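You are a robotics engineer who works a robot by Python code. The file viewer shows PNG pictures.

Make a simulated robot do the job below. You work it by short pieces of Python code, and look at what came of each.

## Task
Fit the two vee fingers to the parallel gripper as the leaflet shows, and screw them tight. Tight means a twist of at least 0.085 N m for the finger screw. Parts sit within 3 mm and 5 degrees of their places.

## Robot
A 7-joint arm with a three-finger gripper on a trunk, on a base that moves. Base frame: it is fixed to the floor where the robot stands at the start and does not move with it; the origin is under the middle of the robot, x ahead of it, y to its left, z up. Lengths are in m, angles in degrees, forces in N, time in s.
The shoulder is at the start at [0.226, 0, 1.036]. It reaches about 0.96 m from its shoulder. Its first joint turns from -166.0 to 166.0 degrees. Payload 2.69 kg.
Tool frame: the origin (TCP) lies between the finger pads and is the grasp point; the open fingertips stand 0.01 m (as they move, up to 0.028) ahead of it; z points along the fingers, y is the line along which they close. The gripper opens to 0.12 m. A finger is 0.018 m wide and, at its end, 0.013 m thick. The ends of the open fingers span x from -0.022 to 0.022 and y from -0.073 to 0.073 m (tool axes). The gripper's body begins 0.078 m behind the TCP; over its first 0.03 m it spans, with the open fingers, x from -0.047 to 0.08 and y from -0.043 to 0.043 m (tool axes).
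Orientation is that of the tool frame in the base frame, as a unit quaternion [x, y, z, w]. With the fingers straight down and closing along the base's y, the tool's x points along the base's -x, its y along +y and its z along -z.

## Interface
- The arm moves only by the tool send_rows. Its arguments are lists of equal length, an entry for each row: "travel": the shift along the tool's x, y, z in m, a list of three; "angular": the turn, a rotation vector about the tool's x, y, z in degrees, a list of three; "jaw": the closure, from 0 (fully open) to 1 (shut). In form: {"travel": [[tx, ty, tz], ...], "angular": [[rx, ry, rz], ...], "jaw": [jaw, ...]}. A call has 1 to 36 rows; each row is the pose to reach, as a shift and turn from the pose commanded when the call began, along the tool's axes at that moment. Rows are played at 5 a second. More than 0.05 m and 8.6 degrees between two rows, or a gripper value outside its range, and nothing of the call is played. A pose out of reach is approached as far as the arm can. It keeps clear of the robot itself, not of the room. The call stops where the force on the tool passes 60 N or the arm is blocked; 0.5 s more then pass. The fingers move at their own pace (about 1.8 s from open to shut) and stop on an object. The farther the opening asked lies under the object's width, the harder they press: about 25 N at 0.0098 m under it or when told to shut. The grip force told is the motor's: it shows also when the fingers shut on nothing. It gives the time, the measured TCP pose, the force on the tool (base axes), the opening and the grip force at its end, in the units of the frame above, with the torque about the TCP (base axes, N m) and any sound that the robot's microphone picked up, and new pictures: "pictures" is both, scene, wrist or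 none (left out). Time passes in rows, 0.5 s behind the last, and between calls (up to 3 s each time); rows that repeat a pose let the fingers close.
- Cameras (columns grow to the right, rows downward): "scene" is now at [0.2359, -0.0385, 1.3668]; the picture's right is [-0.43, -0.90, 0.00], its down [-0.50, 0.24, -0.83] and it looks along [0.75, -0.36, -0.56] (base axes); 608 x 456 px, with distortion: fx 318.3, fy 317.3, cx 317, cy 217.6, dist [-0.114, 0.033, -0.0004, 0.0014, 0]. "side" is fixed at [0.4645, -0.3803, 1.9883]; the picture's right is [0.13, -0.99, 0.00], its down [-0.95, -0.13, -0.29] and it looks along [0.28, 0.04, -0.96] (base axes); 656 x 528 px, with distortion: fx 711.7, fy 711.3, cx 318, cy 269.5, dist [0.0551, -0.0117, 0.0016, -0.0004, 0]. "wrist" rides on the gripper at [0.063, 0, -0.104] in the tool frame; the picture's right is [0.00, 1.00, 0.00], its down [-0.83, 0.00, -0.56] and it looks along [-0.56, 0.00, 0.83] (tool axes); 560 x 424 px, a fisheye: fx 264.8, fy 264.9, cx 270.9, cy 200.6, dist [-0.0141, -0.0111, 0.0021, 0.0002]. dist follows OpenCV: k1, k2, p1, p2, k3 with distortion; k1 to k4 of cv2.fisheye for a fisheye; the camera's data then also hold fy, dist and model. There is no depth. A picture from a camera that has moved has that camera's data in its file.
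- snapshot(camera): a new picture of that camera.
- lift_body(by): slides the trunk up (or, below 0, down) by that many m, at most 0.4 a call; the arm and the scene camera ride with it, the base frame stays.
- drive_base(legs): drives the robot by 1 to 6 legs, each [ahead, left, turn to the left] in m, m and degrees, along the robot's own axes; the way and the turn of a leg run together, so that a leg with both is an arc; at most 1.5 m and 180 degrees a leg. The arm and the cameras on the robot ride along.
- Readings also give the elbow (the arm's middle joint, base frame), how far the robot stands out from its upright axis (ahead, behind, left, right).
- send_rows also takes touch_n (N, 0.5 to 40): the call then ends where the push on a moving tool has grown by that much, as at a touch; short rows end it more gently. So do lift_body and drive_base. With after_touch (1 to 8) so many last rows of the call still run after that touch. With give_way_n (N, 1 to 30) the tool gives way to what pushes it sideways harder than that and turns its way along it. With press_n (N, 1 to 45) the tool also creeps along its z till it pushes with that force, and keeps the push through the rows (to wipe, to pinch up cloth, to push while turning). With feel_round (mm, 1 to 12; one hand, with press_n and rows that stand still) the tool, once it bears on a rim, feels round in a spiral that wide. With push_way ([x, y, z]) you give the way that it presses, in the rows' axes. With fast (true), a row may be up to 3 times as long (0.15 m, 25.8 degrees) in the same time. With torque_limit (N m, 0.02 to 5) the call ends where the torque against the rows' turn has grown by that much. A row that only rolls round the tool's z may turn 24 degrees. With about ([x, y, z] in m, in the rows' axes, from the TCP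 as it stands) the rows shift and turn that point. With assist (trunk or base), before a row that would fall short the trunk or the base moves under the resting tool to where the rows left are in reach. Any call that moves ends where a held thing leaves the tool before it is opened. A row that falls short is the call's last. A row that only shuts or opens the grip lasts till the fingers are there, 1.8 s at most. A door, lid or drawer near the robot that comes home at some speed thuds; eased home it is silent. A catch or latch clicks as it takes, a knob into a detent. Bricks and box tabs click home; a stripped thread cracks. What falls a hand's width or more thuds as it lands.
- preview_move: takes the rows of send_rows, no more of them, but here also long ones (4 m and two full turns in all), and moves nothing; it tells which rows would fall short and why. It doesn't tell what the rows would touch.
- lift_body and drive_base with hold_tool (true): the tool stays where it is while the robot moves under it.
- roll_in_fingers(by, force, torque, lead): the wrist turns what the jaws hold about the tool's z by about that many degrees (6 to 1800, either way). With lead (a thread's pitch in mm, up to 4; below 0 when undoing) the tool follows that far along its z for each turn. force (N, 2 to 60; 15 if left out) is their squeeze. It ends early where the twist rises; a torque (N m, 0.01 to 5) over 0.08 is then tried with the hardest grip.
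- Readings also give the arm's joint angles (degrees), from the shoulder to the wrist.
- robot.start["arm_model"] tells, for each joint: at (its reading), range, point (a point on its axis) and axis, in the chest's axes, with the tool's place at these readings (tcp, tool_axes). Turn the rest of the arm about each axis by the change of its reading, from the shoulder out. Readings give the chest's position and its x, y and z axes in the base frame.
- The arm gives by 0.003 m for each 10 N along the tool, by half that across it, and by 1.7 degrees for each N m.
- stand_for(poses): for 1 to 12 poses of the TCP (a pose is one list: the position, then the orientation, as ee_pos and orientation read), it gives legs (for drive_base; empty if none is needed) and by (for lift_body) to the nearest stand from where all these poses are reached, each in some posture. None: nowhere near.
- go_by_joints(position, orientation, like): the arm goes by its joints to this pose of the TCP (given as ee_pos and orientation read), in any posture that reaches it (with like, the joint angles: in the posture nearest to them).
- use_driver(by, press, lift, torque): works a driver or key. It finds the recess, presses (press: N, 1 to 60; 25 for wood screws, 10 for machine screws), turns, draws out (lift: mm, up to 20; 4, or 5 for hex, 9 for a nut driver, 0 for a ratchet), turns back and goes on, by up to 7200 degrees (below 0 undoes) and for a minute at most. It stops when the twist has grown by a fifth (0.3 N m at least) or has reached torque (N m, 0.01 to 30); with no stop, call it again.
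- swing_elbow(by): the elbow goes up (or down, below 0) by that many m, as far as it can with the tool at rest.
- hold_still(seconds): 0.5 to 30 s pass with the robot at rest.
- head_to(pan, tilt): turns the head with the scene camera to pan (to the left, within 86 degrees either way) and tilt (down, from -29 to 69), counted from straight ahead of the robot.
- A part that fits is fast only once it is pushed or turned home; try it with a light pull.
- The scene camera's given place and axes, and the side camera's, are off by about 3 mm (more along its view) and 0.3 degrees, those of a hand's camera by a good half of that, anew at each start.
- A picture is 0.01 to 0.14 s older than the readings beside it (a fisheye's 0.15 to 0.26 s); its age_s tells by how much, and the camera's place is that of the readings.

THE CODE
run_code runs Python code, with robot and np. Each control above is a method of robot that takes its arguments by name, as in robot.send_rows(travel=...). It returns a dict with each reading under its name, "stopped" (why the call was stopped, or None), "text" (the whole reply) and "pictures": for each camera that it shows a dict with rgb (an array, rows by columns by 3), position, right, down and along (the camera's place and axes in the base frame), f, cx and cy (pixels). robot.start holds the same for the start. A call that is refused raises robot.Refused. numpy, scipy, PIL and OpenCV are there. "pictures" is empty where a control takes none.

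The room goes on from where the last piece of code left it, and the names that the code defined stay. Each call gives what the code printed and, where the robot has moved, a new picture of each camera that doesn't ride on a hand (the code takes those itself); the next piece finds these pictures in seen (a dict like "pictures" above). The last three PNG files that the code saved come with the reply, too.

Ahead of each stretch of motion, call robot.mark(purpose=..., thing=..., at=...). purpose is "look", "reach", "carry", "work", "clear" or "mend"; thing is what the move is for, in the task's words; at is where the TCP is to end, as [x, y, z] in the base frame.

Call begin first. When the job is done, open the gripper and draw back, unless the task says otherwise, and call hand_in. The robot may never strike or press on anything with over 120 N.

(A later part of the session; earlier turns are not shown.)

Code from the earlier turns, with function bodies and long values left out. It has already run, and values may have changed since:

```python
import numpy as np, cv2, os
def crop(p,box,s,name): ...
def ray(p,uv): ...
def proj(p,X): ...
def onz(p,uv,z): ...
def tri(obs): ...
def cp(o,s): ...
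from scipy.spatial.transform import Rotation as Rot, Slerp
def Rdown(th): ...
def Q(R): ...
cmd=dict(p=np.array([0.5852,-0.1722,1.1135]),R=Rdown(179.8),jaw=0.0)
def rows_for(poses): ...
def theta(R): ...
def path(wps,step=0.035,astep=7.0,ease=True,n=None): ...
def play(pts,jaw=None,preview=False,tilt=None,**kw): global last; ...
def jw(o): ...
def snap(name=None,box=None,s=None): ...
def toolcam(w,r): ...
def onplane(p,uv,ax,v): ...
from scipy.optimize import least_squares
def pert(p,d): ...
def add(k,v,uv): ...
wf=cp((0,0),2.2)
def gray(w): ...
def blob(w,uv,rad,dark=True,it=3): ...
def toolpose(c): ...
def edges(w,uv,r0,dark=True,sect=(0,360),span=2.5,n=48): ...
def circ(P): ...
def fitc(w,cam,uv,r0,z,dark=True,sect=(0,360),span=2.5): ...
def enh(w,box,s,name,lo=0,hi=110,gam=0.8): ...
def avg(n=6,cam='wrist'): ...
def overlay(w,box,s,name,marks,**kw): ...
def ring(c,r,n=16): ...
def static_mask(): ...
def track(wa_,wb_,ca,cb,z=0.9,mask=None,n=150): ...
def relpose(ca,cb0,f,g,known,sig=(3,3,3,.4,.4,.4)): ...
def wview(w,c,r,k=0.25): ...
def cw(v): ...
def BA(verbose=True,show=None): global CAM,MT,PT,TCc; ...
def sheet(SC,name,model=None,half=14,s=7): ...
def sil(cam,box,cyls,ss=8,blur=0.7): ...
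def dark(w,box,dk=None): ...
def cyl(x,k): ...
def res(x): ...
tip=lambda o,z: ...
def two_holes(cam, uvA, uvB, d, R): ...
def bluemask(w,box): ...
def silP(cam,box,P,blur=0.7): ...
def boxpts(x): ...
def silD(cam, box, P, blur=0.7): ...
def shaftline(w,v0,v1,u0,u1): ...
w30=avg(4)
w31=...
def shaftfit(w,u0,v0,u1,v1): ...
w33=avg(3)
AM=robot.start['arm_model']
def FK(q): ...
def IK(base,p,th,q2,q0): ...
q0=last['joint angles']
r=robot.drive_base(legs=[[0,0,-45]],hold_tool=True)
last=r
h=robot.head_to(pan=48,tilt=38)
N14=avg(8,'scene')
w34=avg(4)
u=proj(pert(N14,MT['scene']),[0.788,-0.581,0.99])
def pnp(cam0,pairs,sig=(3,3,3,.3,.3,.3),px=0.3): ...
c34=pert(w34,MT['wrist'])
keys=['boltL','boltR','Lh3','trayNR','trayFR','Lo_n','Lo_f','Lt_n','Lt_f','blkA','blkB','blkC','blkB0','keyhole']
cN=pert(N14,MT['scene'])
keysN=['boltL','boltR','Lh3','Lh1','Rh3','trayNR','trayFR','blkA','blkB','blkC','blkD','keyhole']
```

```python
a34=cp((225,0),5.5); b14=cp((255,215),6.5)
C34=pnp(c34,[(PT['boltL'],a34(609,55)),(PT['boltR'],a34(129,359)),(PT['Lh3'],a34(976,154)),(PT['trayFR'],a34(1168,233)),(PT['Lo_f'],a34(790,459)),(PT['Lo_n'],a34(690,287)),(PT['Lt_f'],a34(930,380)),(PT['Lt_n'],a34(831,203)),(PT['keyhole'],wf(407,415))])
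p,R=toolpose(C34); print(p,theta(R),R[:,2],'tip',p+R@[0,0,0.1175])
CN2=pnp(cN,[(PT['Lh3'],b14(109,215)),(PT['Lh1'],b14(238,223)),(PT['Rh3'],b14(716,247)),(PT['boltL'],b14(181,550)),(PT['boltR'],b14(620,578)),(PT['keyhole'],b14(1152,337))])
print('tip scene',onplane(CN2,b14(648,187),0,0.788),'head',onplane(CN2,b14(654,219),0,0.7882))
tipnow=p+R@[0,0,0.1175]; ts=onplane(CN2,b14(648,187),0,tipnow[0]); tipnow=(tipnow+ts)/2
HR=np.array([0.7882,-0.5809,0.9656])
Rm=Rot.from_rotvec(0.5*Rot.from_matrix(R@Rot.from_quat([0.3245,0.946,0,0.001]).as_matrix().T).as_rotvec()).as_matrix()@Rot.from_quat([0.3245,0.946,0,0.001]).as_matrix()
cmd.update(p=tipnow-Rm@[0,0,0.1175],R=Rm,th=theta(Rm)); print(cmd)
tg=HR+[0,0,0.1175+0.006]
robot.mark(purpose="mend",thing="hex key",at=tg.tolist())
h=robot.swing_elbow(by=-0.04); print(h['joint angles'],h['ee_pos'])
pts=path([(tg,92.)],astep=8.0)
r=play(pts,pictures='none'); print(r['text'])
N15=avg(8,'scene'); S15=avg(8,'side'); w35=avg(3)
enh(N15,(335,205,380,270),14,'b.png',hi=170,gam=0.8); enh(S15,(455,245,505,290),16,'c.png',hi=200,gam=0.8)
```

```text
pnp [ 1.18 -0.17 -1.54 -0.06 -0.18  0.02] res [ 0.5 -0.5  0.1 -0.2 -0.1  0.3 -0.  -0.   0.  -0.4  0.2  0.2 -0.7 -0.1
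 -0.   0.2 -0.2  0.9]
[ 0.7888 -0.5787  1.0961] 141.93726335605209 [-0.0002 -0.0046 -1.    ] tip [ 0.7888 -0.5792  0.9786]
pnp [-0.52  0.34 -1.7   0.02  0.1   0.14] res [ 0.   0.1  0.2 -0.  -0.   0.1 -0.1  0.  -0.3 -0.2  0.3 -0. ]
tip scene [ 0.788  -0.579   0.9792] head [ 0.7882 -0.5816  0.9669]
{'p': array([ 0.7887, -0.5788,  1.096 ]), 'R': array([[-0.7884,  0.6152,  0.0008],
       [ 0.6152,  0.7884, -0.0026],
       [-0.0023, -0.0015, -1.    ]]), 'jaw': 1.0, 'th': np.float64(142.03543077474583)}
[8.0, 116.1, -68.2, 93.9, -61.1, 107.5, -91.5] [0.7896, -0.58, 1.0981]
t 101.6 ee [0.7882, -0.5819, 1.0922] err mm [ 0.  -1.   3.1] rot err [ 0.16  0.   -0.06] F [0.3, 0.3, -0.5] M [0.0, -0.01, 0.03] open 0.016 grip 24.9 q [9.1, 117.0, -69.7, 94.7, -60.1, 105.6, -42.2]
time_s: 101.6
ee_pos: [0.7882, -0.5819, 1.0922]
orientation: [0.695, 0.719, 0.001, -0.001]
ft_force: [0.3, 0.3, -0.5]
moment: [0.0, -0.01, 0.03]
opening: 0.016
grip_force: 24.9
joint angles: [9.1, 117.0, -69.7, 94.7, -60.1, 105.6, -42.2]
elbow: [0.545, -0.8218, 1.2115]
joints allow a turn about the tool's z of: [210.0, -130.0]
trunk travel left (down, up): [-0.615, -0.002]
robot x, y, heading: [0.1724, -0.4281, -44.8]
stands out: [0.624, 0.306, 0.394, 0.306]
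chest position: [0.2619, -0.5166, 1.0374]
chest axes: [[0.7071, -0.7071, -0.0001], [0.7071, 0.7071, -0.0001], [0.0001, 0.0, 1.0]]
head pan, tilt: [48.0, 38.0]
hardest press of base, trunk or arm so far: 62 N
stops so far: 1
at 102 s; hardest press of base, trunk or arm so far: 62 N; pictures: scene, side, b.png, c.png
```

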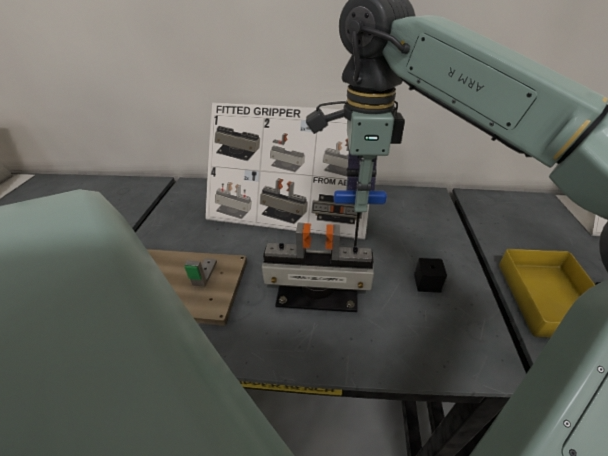

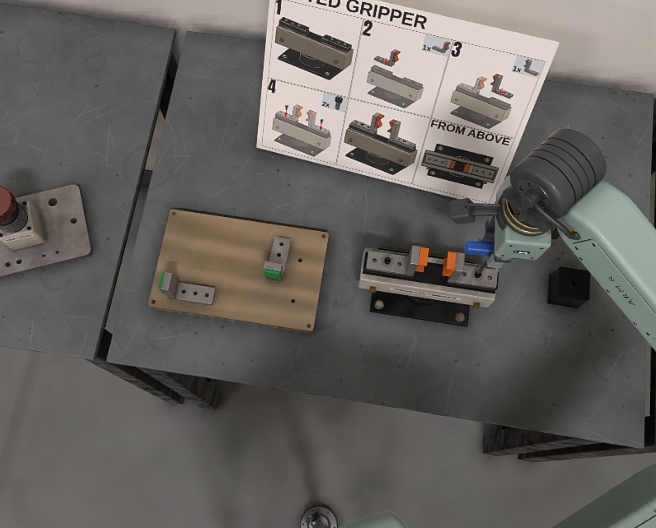

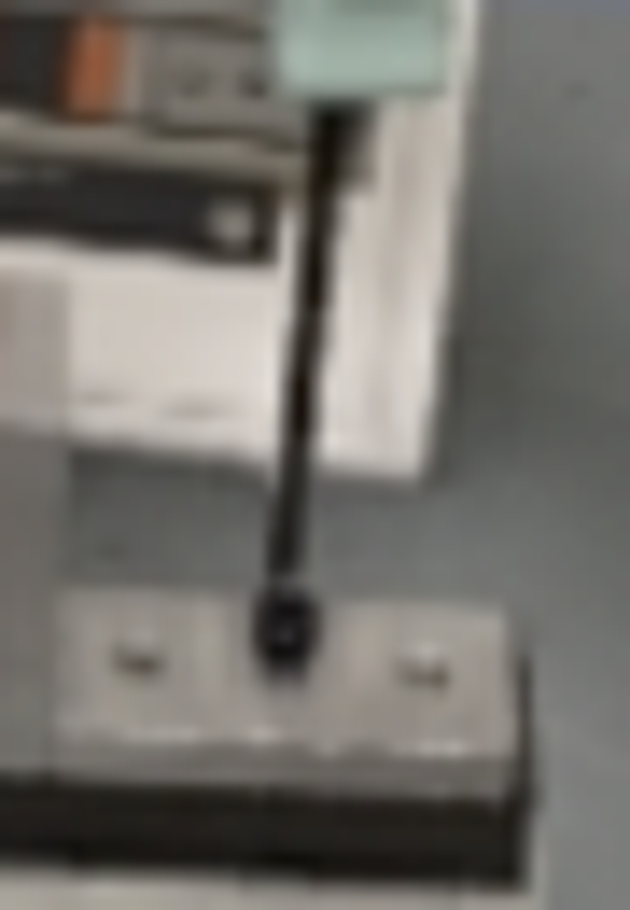

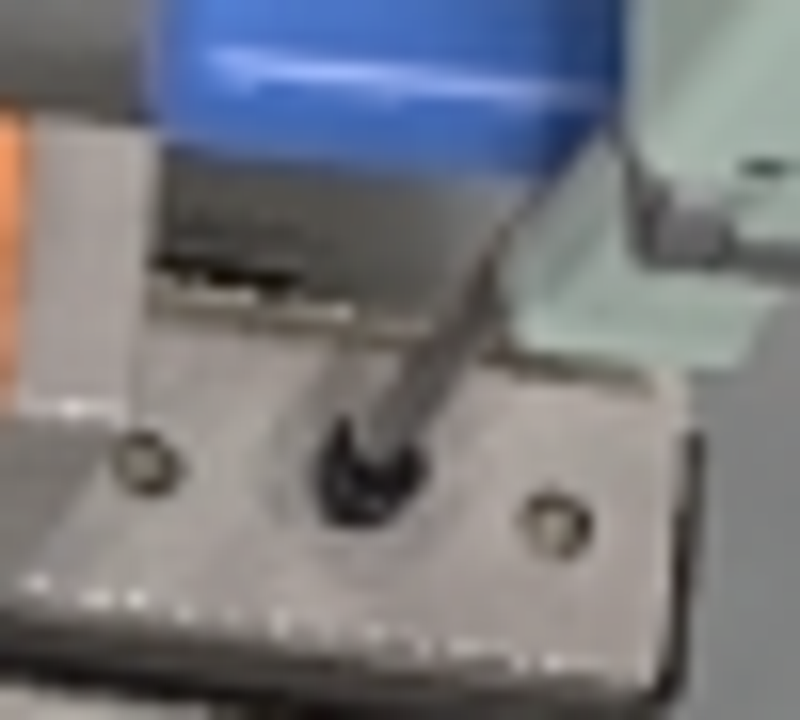

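```python
print(tri([(CN2,cp((335,205),14)(283,570)),(CAM['S'],cp((455,245),16)(379,437))]))
robot.mark(purpose="work",thing="right finger screw",at=[0.788,-0.5809,1.077])
r=robot.use_driver(by=2700,press=10,lift=5,torque=0.15); last=r; print(r['text'])
N16=avg(8,'scene'); S16=avg(8,'side'); w36=avg(3)
enh(N16,(335,205,380,270),14,'b.png',hi=170,gam=0.8); enh(S16,(455,245,505,290),16,'c.png',hi=200,gam=0.8); crop(w36,(0,0,560,424),2.2,'a.png')
```

```text
(array([ 0.7886, -0.58  ,  0.974 ]), [array([-0.1,  0. ]), array([ 0.2, -0. ])])
time_s: 155.5
ee_pos: [0.7866, -0.5812, 1.0869]
orientation: [0.717, -0.697, -0.002, -0.005]
ft_force: [-0.1, -0.4, 0.3]
moment: [-0.01, 0.0, -0.02]
opening: 0.016
grip_force: 25.0
joint angles: [12.8, 124.8, -75.9, 95.9, -53.3, 97.4, 133.7]
elbow: [0.5152, -0.8126, 1.2496]
trunk travel left (down, up): [-0.615, -0.001]
robot x, y, heading: [0.1724, -0.4282, -44.8]
stands out: [0.616, 0.306, 0.373, 0.306]
chest position: [0.2619, -0.5167, 1.0369]
chest axes: [[0.7071, -0.7071, -0.0001], [0.7071, 0.7071, -0.0001], [0.0001, 0.0, 1.0]]
head pan, tilt: [48.0, 38.0]
hardest press of base, trunk or arm so far: 62 N
stops so far: 1
turned: 431.0
at 156 s; hardest press of base, trunk or arm so far: 62 N; pictures: scene, side, b.png, c.png, a.png
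```

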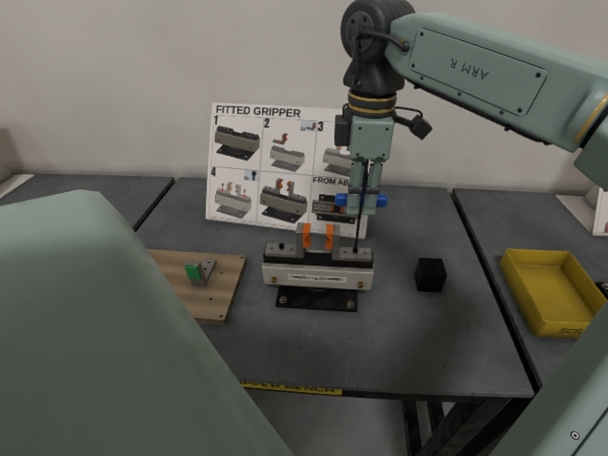

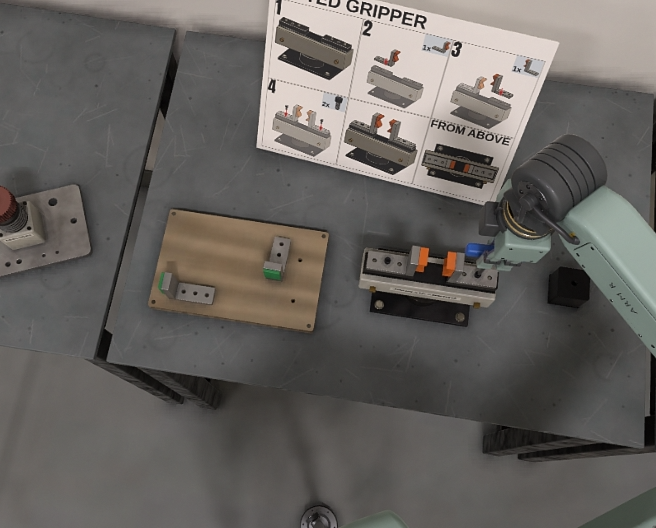

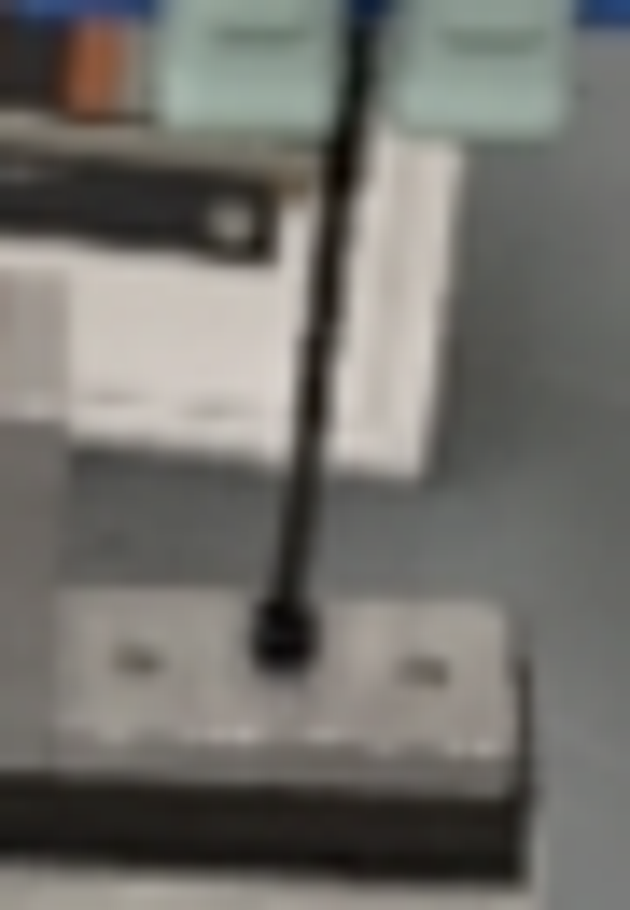

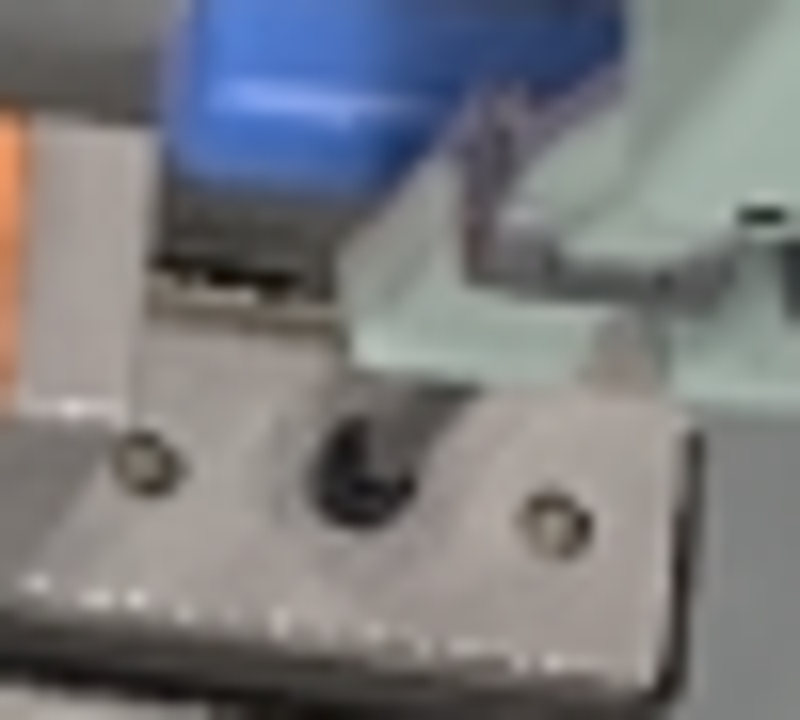

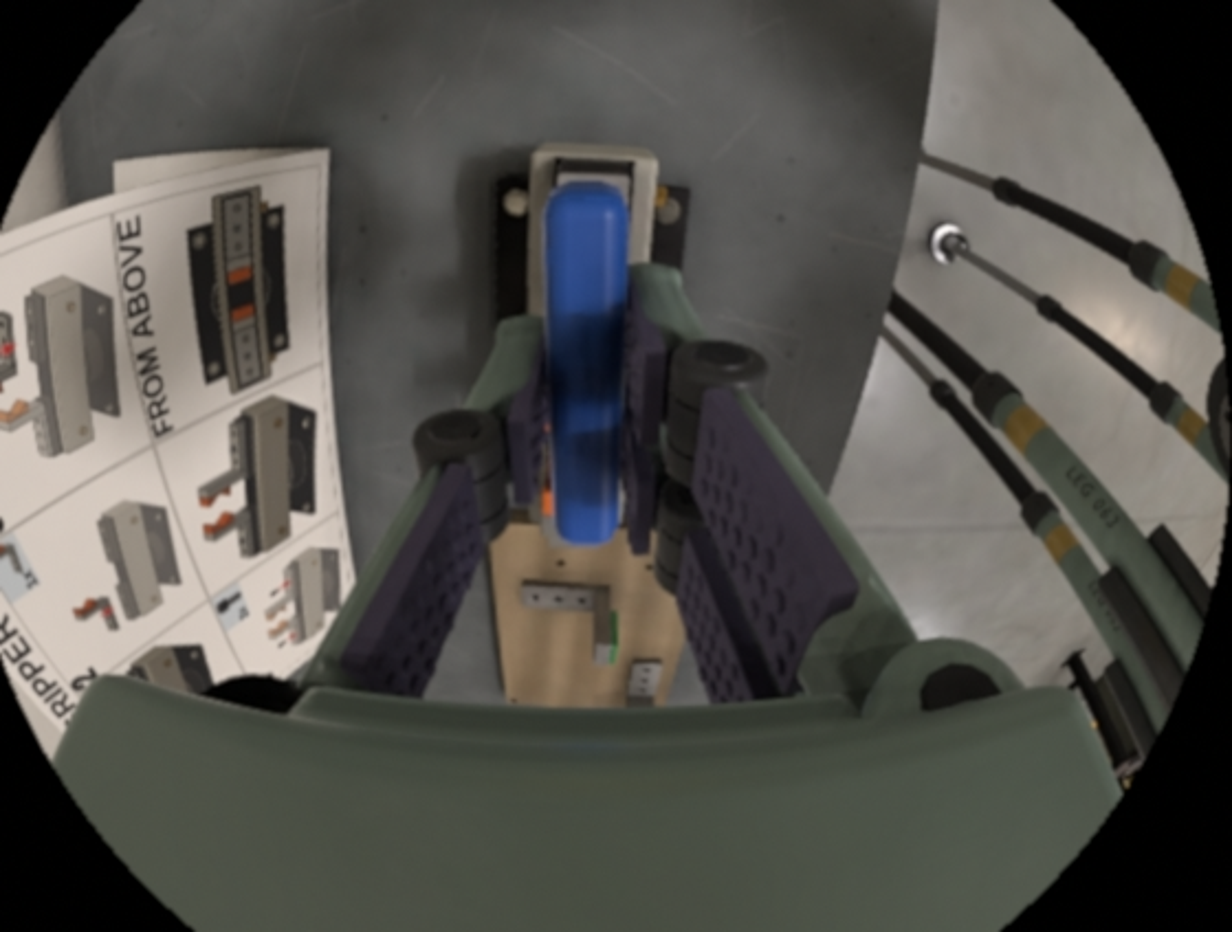

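```python
def shaft2(w,cam,x0,y0,zs):
    # measure the shaft's centre on image rows, return y(z) in plane x=x0
    g=gray(w); out=[]
    a=proj(cam,[x0,y0,zs[0]]); b=proj(cam,[x0,y0,zs[1]])
    for v in range(int(np.ceil(b[1])),int(a[1])+1):
        uc=a[0]+(v-a[1])*(b[0]-a[0])/(b[1]-a[1]); us=np.arange(int(round(uc))-3,int(round(uc))+4); k=us[np.argmin(g[v,us])]
        l,c,r_=g[v,k-2],g[v,k],g[v,k+2]
        if abs(l-r_)>0.25*max(l,r_) or min(l,r_)<1.8*c: continue
        us=np.arange(k-1,k+2); d=np.clip(np.interp(us,[k-2,k+2],[l,r_])-g[v,us],0,None)
        out.append(onplane(cam,[(d*us).sum()/d.sum(),v],0,x0))
    out=np.array(out); co=np.polyfit(out[:,2]-0.97,out[:,1],1)
    print('n',len(out),'z',out[:,2].min().round(3),out[:,2].max().round(3),'y at 0.97',round(co[1],4),'lean deg (dy/dz)',round(np.degrees(co[0]),2)); return co
shaft2(N15,CN2,0.7882,-0.581,(0.98,1.04)); shaft2(N16,CN2,0.7878,-0.581,(0.975,1.04))
def hbox(x):
    R=Rot.from_euler('zy',[x[3],x[4]],degrees=True).as_matrix(); h=np.array([0.0829,0.0156,0.021])/2; rr=0.0045
    sp=np.array([[np.cos(a)*np.cos(b),np.sin(a)*np.cos(b),np.sin(b)] for a in np.radians([0,45,90]) for b in np.radians([0,30,60,90])])
    P=np.vstack([((h-rr)+rr*sp)*[i,j,k] for i in(1,-1) for j in(1,-1) for k in(1,-1)]); return np.array([0,0,0.01])+x[:3]*1e-3+P@R.T
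def hends(w):
    a=w['rgb'].astype(float); d=((a[...,2]-a[...,0])/(a[...,2]+15))[:,260:272].mean(1); out=[]
    for rng in (np.arange(74,92),np.arange(256,238,-1)):
        v=d[rng]; t=(v[:3].mean()+v[-4:].mean())/2; i=np.argmax(v>t); out.append(round(rng[i-1]+(rng[i]-rng[i-1])*(t-v[i-1])/(v[i]-v[i-1]),2))
    return out
for n,w in [('w30',w30),('w31',w31),('w33',w33),('w35',w35),('w36',w36)]: print(n,hends(w))
for dz,dx,ry in [(0,0,0),(-1,0,0),(0,-1,0),(0,0,1),(0,0,-1)]:
    U=proj(TCc,hbox(np.array([dx,0,dz,0,ry],float))); print(dz,dx,ry,U[:,1].min().round(2),U[:,1].max().round(2))
Rm=Rot.from_quat(last['orientation']).as_matrix(); print(Rm[:,2],theta(Rm))
```

```text
n 24 z 0.982 1.039 y at 0.97 -0.5804 lean deg (dy/dz) 0.23
n 24 z 0.975 1.036 y at 0.97 -0.5813 lean deg (dy/dz) -0.62
w30 [np.float64(82.08), np.float64(246.8)]
w31 [np.float64(83.77), np.float64(246.42)]
w33 [np.float64(82.13), np.float64(246.11)]
w35 [np.float64(83.85), np.float64(247.1)]
w36 [np.float64(82.77), np.float64(248.01)]
0 0 0 85.92 250.04
-1 0 0 86.26 251.33
0 -1 0 88.11 251.35
0 0 1 85.95 249.32
0 0 -1 85.92 250.76
[ 0.0041  0.01   -0.9999] -88.37805865365134
at 156 s; hardest press of base, trunk or arm so far: 62 N; pictures: none, as the robot has not moved
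```

```python
KL=0.1175
def reset_cmd(r,tipxy=None):
    Rm=Rot.from_quat(r['orientation']).as_matrix(); p=np.array(r['ee_pos'])-[0,0,0.002]
    if tipxy is not None: p[:2]=np.array(tipxy)-(Rm@[0,0,KL])[:2]
    q7=r['joint angles'][6]; th=theta(Rm); th+=360*round(((48-q7)-th)/360)
    cmd.update(p=p,R=Rm,th=th,jaw=1.0)
ts=onz(CAM['S'],cp((455,245),16)(388,445),0.9678); print(ts)
reset_cmd(last,[ts[0],-0.5811]); print(cmd)
tg=np.array([0.7882,-0.5809,0.9647+0.005+KL])
robot.mark(purpose="work",thing="right finger screw",at=[0.788,-0.5809,1.076])
r=play([(tg,cmd['th'])],pictures='none')
r=robot.use_driver(by=2200,press=10,lift=5,torque=0.15); last=r; print(r['text'])
N17=avg(8,'scene'); S17=avg(8,'side'); w37=avg(3)
enh(N17,(335,205,380,270),14,'b.png',hi=170,gam=0.8); enh(S17,(455,245,505,290),16,'c.png',hi=200,gam=0.8); print(hends(w37))
```

```text
[ 0.7899 -0.5819  0.9678]
{'p': array([ 0.7894, -0.5823,  1.0849]), 'R': array([[ 0.0283, -0.9996,  0.0041],
       [-0.9996, -0.0283,  0.01  ],
       [-0.0098, -0.0044, -0.9999]]), 'jaw': 1.0, 'th': np.float64(-88.37805865365134)}
t 156.1 ee [0.7862, -0.5816, 1.0876] err mm [-2.  -0.7  0.4] rot err [ 0.08  0.08 -0.16] F [-0.1, 1.1, -0.9] M [0.0, 0.0, 0.01] open 0.016 grip 25.4 q [11.3, 122.7, -74.3, 95.2, -55.2, 100.2, 135.3]
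time_s: 213.0
ee_pos: [0.7886, -0.5811, 1.0836]
orientation: [-0.704, 0.71, 0.007, 0.0]
ft_force: [-0.1, -0.2, -0.6]
moment: [-0.01, -0.02, 0.04]
opening: 0.016
grip_force: 24.6
joint angles: [12.1, 124.8, -76.6, 95.1, -53.1, 97.9, 135.4]
elbow: [0.518, -0.8096, 1.2476]
trunk travel left (down, up): [-0.614, -0.001]
robot x, y, heading: [0.1724, -0.4281, -44.8]
stands out: [0.616, 0.306, 0.374, 0.306]
chest position: [0.2622, -0.5165, 1.0363]
chest axes: [[0.7071, -0.7071, -0.0002], [0.7071, 0.7071, -0.0003], [0.0003, 0.0001, 1.0]]
head pan, tilt: [48.0, 38.0]
hardest press of base, trunk or arm so far: 62 N
stops so far: 1
turned: 714.0
[np.float64(82.63), np.float64(248.03)]
at 213 s; hardest press of base, trunk or arm so far: 62 N; pictures: scene, side, b.png, c.png
```

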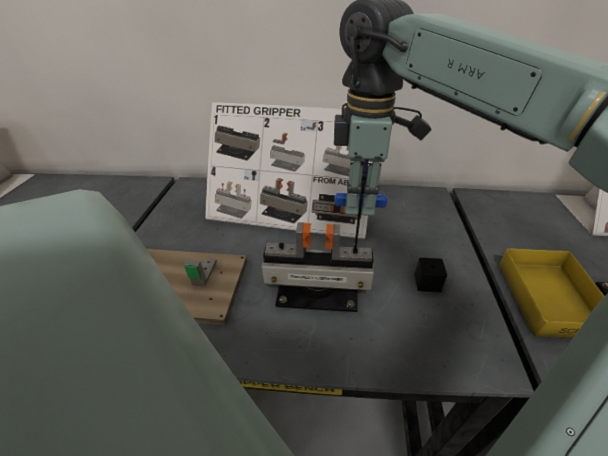

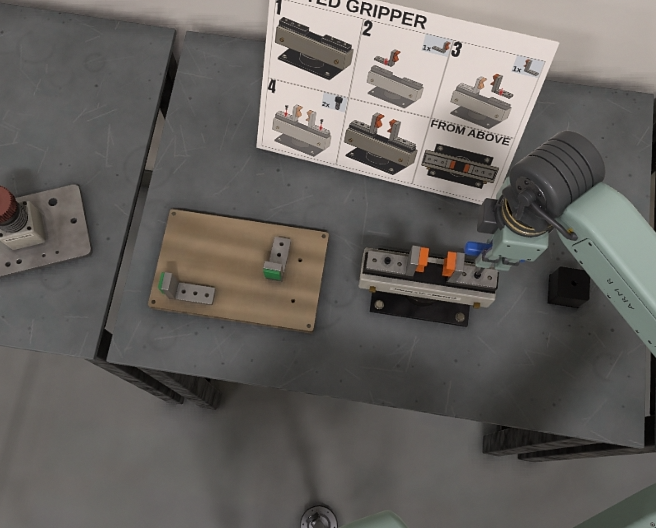

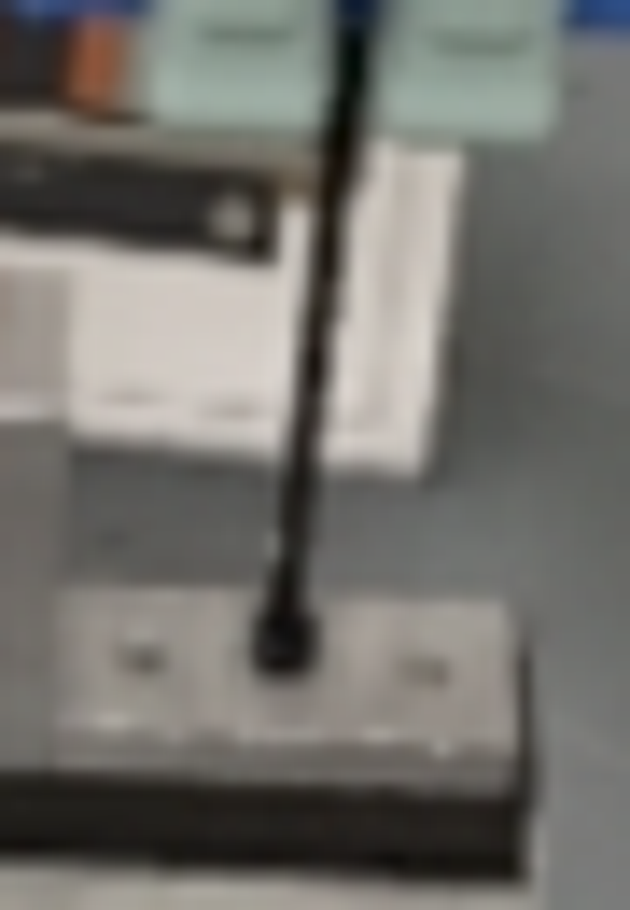

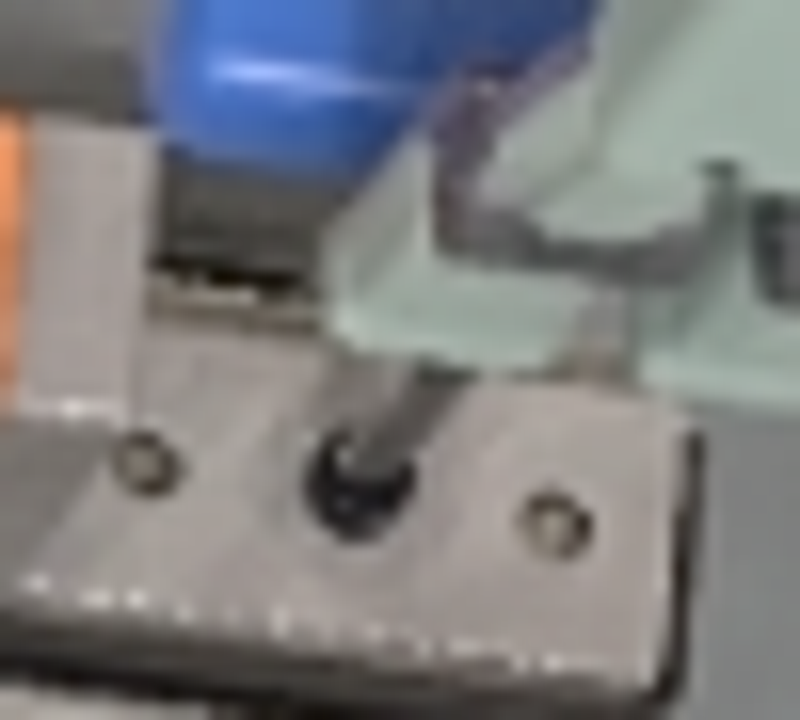

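```python
def upright(r,dz=0.002,dxy=(0,0)):
    reset_cmd(r); tip=cmd['p']+cmd['R']@[0,0,KL]; print('tip',tip,'tilt',np.degrees(cmd['R'][:2,2]))
    return play([(tip+[dxy[0],dxy[1],KL+dz],cmd['th'])],pictures='none')
print(onz(CAM['S'],cp((455,245),16)(372,458),0.9655)); shaft2(N17,CN2,0.788,-0.581,(0.975,1.04))
robot.mark(purpose="work",thing="right finger screw",at=[0.788,-0.5809,1.075])
upright(last,0.0025)
r=robot.use_driver(by=1500,press=10,lift=5,torque=0.15); last=r; print(r['text'])
N18=avg(8,'scene'); S18=avg(8,'side'); w38=avg(3)
enh(N18,(335,205,380,270),14,'b.png',hi=170,gam=0.8); enh(S18,(455,245,505,290),16,'c.png',hi=200,gam=0.8); print(hends(w38))
```

```text
[ 0.7891 -0.581   0.9655]
n 25 z 0.975 1.04 y at 0.97 -0.5811 lean deg (dy/dz) -0.36
tip [ 0.7874 -0.5799  0.9641] tilt [-0.5648  0.5697]
t 213.6 ee [0.786, -0.5794, 1.0869] err mm [-1.4  0.5  2.8] rot err [-0.33 -0.48  0.16] F [0.1, -0.7, -0.3] M [0.0, 0.0, -0.03] open 0.016 grip 24.6 q [11.7, 122.8, -74.1, 95.9, -55.7, 99.8, 137.5]
time_s: 262.8
ee_pos: [0.7883, -0.5804, 1.0759]
orientation: [0.331, 0.944, 0.002, 0.004]
ft_force: [-0.4, -0.3, -0.8]
moment: [0.02, 0.01, -0.01]
opening: 0.016
grip_force: 25.0
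joint angles: [8.0, 111.9, -67.2, 96.9, -64.5, 107.9, -88.9]
elbow: [0.5571, -0.8309, 1.1839]
trunk travel left (down, up): [-0.615, -0.002]
robot x, y, heading: [0.1724, -0.4281, -44.8]
stands out: [0.63, 0.306, 0.37, 0.306]
chest position: [0.2619, -0.5166, 1.0368]
chest axes: [[0.7071, -0.7071, 0.0001], [0.7071, 0.7071, 0.0001], [-0.0001, 0.0, 1.0]]
head pan, tilt: [48.0, 38.0]
hardest press of base, trunk or arm so far: 62 N
stops so far: 1
turned: 466.0
stopped: the twist has grown
[np.float64(82.01), np.float64(246.51)]
at 263 s; hardest press of base, trunk or arm so far: 62 N; pictures: scene, side, b.png, c.png
```

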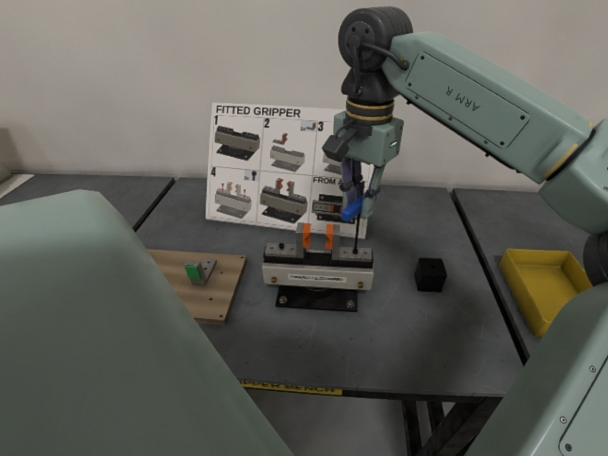

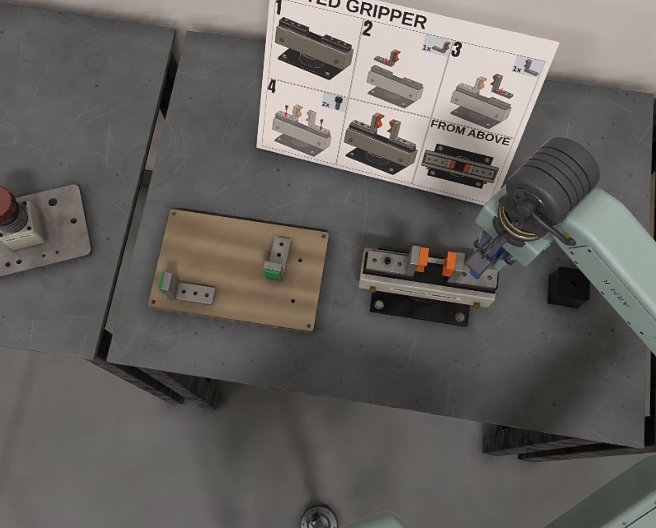

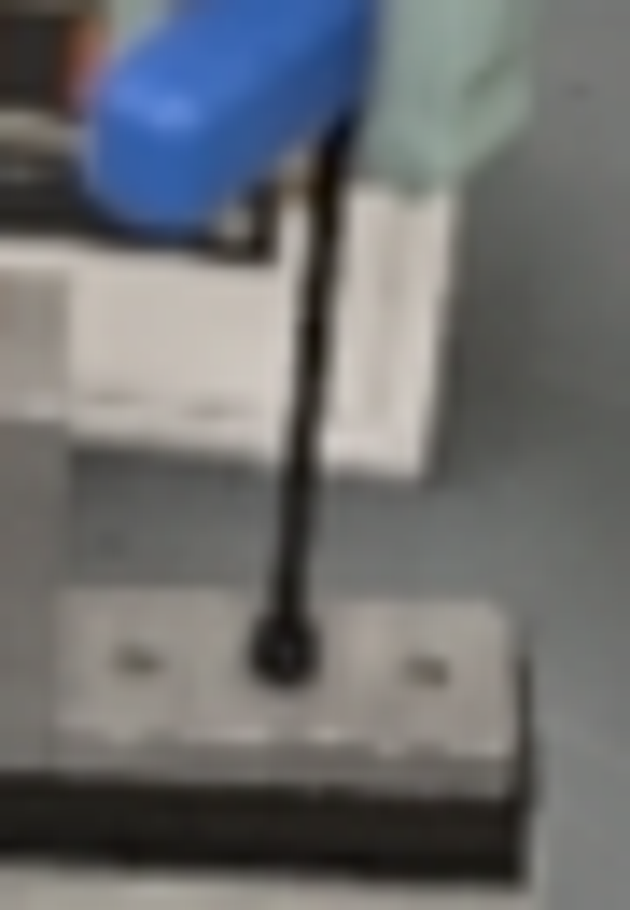

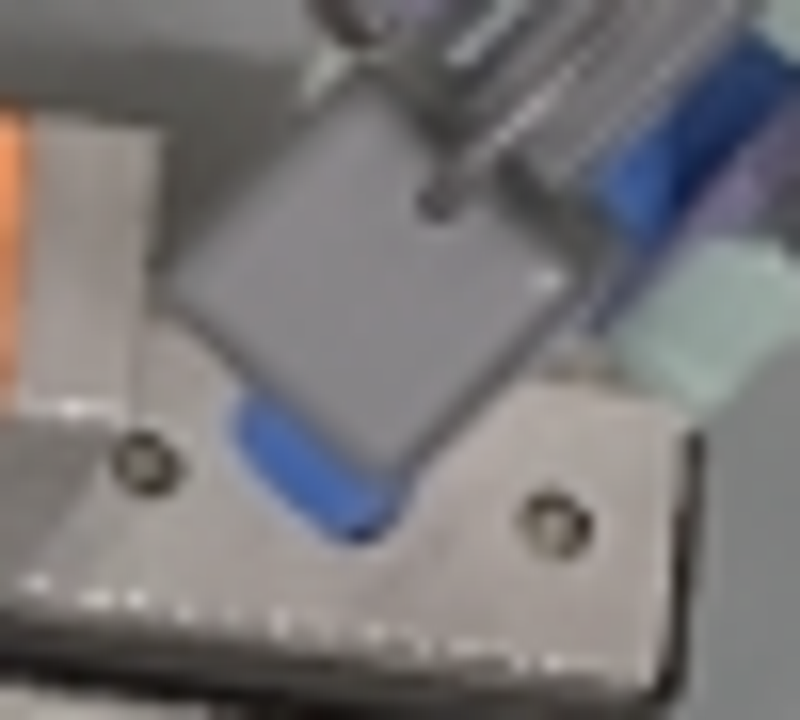

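```python
robot.mark(purpose="work",thing="right finger screw",at=last['ee_pos'])
th0=theta(Rot.from_quat(last['orientation']).as_matrix())
n=16
r=robot.send_rows(travel=[[0,0,0]]*n,angular=[[0,0,1.25*(i+1)] for i in range(n)],jaw=[1.0]*n,torque_limit=0.15,press_n=6,pictures='none'); last=r; print(r['text'])
print('rolled',th0-theta(Rot.from_quat(r['orientation']).as_matrix()))
```

```text
time_s: 264.8
ee_pos: [0.7882, -0.5802, 1.0758]
orientation: [0.394, 0.919, 0.0, 0.005]
ft_force: [0.2, -0.2, 0.6]
moment: [0.06, 0.01, 0.04]
opening: 0.016
grip_force: 25.2
joint angles: [8.4, 113.1, -68.0, 97.0, -63.8, 106.9, -81.6]
elbow: [0.5521, -0.8278, 1.1904]
joints allow a turn about the tool's z of: [260.0, -90.0]
trunk travel left (down, up): [-0.615, -0.002]
robot x, y, heading: [0.1724, -0.4281, -44.8]
stands out: [0.629, 0.306, 0.368, 0.306]
chest position: [0.2624, -0.5173, 1.0372]
chest axes: [[0.7071, -0.7071, 0.0], [0.7071, 0.7071, 0.0], [0.0, 0.0, 1.0]]
head pan, tilt: [48.0, 38.0]
hardest press of base, trunk or arm so far: 62 N
stops so far: 1
stopped in row 8: the torque grew by the amount asked; the commanded pose is now the measured one
rolled 7.767157577454043
at 265 s; hardest press of base, trunk or arm so far: 62 N; pictures: scene, side
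```

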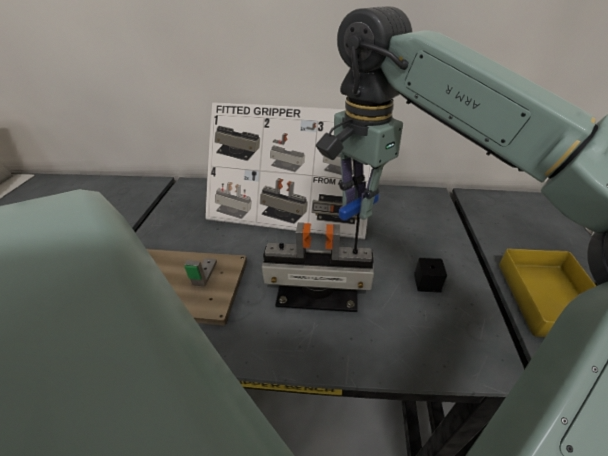

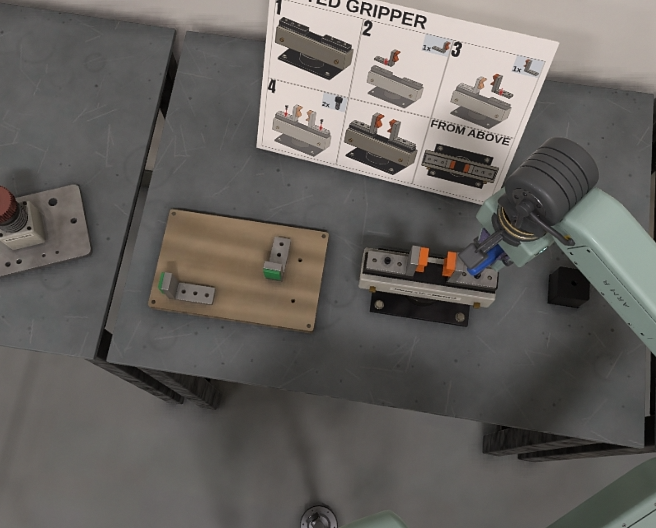

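```python
reset_cmd(last,[0.7882,-0.5809]); cmd['p'][2]=1.075; print(cmd['p'],cmd['th'])
tip0=cmd['p']+cmd['R']@[0,0,KL]; th0=cmd['th']; K=np.array([0,0,KL])
HL=np.array([0.7920,-0.4447,0.9662])
up=[(tip0+K+[0,0,d],th0) for d in [0.003,0.009,0.016]]
sv=dict(cmd); cmd['p']=up[-1][0]
tg=HL+K+[0,0,0.0075]
rest=path([(np.array([0.764,-0.566,0.983])+K,th0-8),(np.array([0.751,-0.513,0.986])+K,(th0+92)/2),(np.array([0.766,-0.458,0.984])+K,98),(tg,92)],step=0.022,ease=False)
cmd.update(sv)
rest=rest[:-1]+[((rest[-2][0]*0.4+tg*0.6),92.5),((rest[-2][0]*0.1+tg*0.9),92),(tg,92),(tg,92)]
print(np.array([list(p-K)+[t] for p,t in up+rest]))
pv=play(up+rest,preview=True)
if 'every row is in reach' in pv['text']:
    robot.mark(purpose="carry",thing="hex key",at=tg.tolist())
    # first rows keep the present lean so that the key leaves the recess straight
    r=play(up+rest,pictures='none'); print(r['text'])
    N19=avg(8,'scene'); S19=avg(8,'side'); w39=avg(3)
    enh(N19,(258,200,378,270),10,'b.png',hi=170,gam=0.8); enh(S19,(360,230,505,295),9,'c.png',hi=200,gam=0.8); print(hends(w39))
```

```text
[ 0.7871 -0.5804  1.075 ] 133.58673309720172
[[  0.7882  -0.5809   0.9605 133.5867]
 [  0.7882  -0.5809   0.9665 133.5867]
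 [  0.7882  -0.5809   0.9735 133.5867]
 [  0.7698  -0.572    0.981  128.1651]
 [  0.7585  -0.5541   0.9843 121.9812]
 [  0.753   -0.533    0.9856 117.2973]
 [  0.751   -0.5112   0.986  112.3487]
 [  0.7538  -0.4896   0.9857 106.9513]
 [  0.7602  -0.4687   0.9849 101.4407]
 [  0.7731  -0.452    0.9817  95.6303]
 [  0.7844  -0.4476   0.9769  92.5   ]
 [  0.7901  -0.4454   0.9745  92.    ]
 [  0.792   -0.4447   0.9737  92.    ]
 [  0.792   -0.4447   0.9737  92.    ]]
every row is in reach
t 267.9 ee [0.792, -0.4443, 1.0957] err mm [0.  0.4 4.5] rot err [ 0.07  0.41 -0.22] F [-2.7, -0.9, 1.1] M [-0.08, 0.38, -0.12] open 0.017 grip 25.2 q [-11.1, 117.6, -72.4, 88.4, -61.2, 106.5, -28.8]
time_s: 267.9
ee_pos: [0.792, -0.4443, 1.0957]
orientation: [0.696, 0.718, -0.002, -0.003]
ft_force: [-2.7, -0.9, 1.1]
moment: [-0.08, 0.38, -0.12]
opening: 0.017
grip_force: 25.2
joint angles: [-11.1, 117.6, -72.4, 88.4, -61.2, 106.5, -28.8]
elbow: [0.6114, -0.734, 1.2106]
joints allow a turn about the tool's z of: [200.0, -140.0]
trunk travel left (down, up): [-0.615, -0.002]
robot x, y, heading: [0.1724, -0.4281, -44.8]
stands out: [0.6, 0.306, 0.494, 0.306]
chest position: [0.2619, -0.5158, 1.0367]
chest axes: [[0.7071, -0.7071, 0.0002], [0.7071, 0.7071, 0.0002], [-0.0003, 0.0, 1.0]]
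head pan, tilt: [48.0, 38.0]
hardest press of base, trunk or arm so far: 62 N
stops so far: 1
[np.float64(83.27), np.float64(249.1)]
at 268 s; hardest press of base, trunk or arm so far: 62 N; pictures: scene, side, b.png, c.png
```

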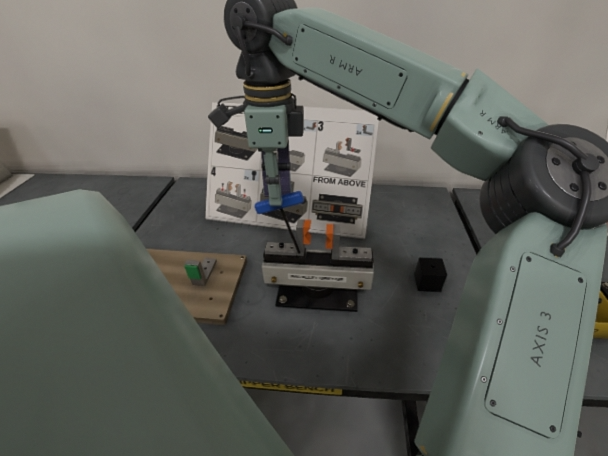

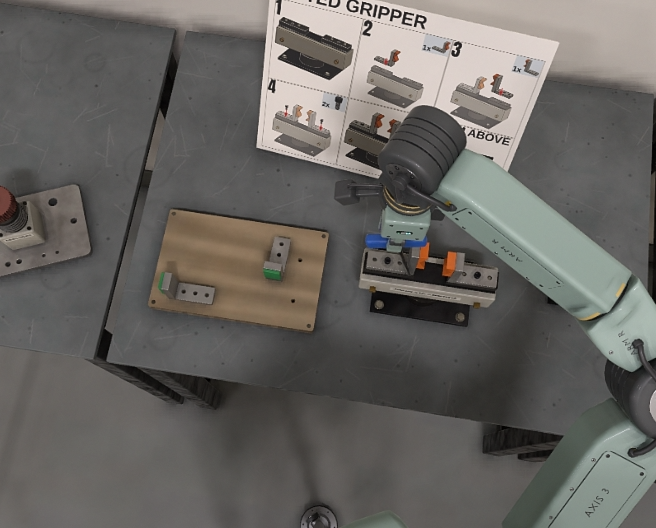

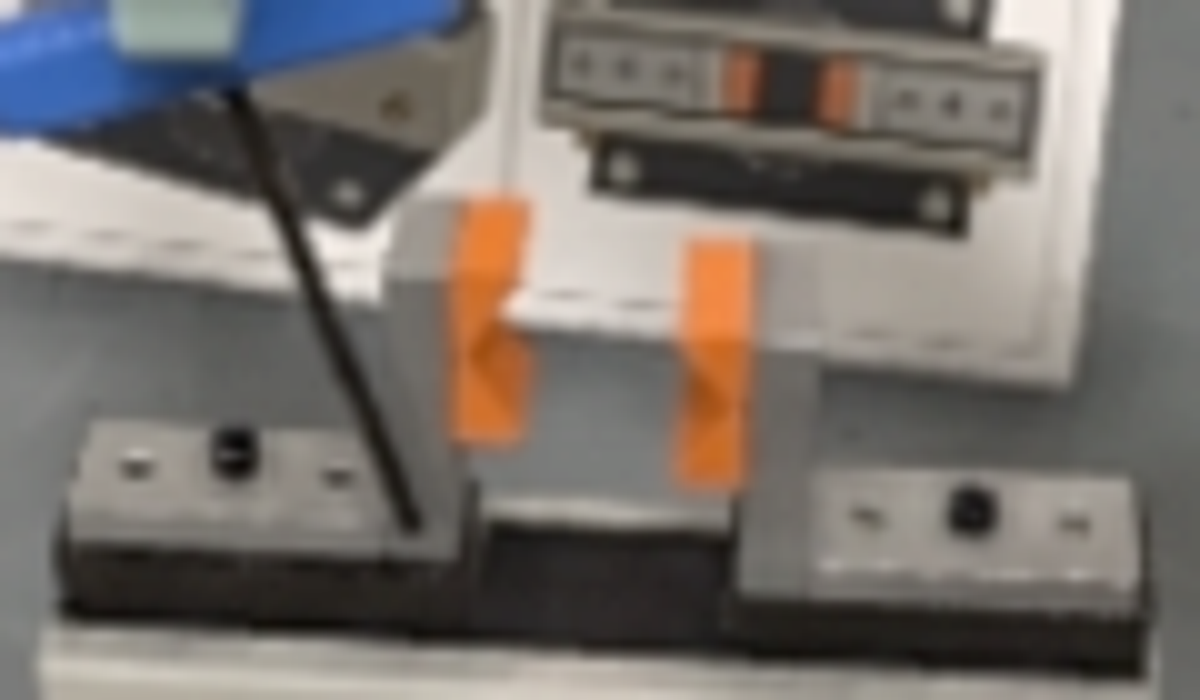

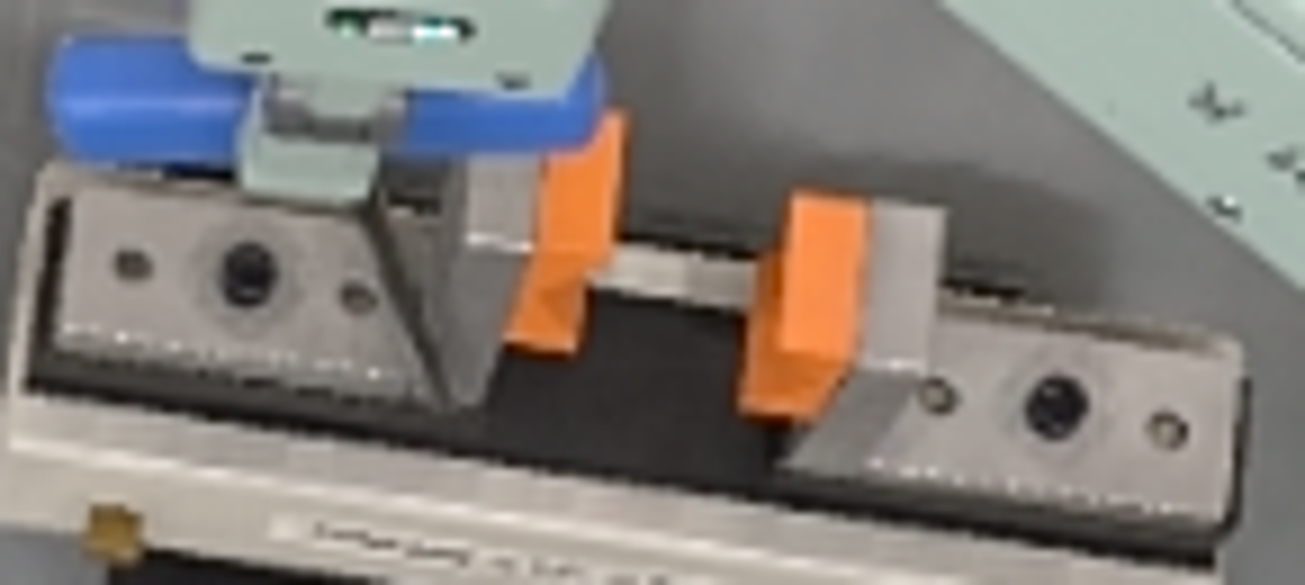

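```python
b19=cp((258,200),10); c19_=cp((360,230),9)
print('tip',tri([(CN2,b19(411,524)),(CAM['S'],c19_(447,402))]))
print('L top near corner (orange)',tri([(CN2,b19(520,280)),(CAM['S'],c19_(610,262))]),'was',PT['Lo_n'])
print('L top far corner (orange)',tri([(CN2,b19(530,200)),(CAM['S'],c19_(627,117))]),'was',PT['Lo_f'])
print('Lh3',tri([(CN2,b19(136,467)),(CAM['S'],c19_(133,265))]),PT['Lh3']); print('Lh1',tri([(CN2,b19(339,475)),(CAM['S'],c19_(357,297))]),PT['Lh1'])
print('headL',tri([(CN2,b19(235,443)),(CAM['S'],c19_(249,272))])); print('headR',tri([(CN2,b19(972,503)),(CAM['S'],c19_(1057,405))]))
crop(w39,(0,0,560,424),2.2,'a.png'); enh(N19,(245,175,345,265),12,'b.png',hi=170,gam=0.8)
```

```text
tip (array([ 0.7735, -0.4796,  0.967 ]), [array([ 0.1, -0. ]), array([-0.1,  0. ])])
L top near corner (orange) (array([ 0.7856, -0.4988,  1.0149]), [array([-0.1,  0. ]), array([ 0.2, -0. ])]) was [ 0.7774 -0.4981  1.0115]
L top far corner (orange) (array([ 0.8109, -0.4992,  1.0128]), [array([ 0.1, -0. ]), array([-0.1,  0. ])]) was [ 0.8034 -0.4989  1.0115]
Lh3 (array([ 0.7924, -0.4258,  0.9606]), [array([-0.,  0.]), array([ 0., -0.])]) [ 0.7926 -0.4258  0.9566]
Lh1 (array([ 0.7917, -0.4639,  0.961 ]), [array([-0.1,  0. ]), array([ 0.2, -0. ])]) [ 0.7915 -0.4637  0.9567]
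headL (array([ 0.7912, -0.445 ,  0.9686]), [array([-0.1,  0. ]), array([ 0.2, -0. ])])
headR (array([ 0.7875, -0.5807,  0.9635]), [array([-0.2,  0. ]), array([ 0.2, -0. ])])
at 268 s; hardest press of base, trunk or arm so far: 62 N; pictures: a.png, b.png
```

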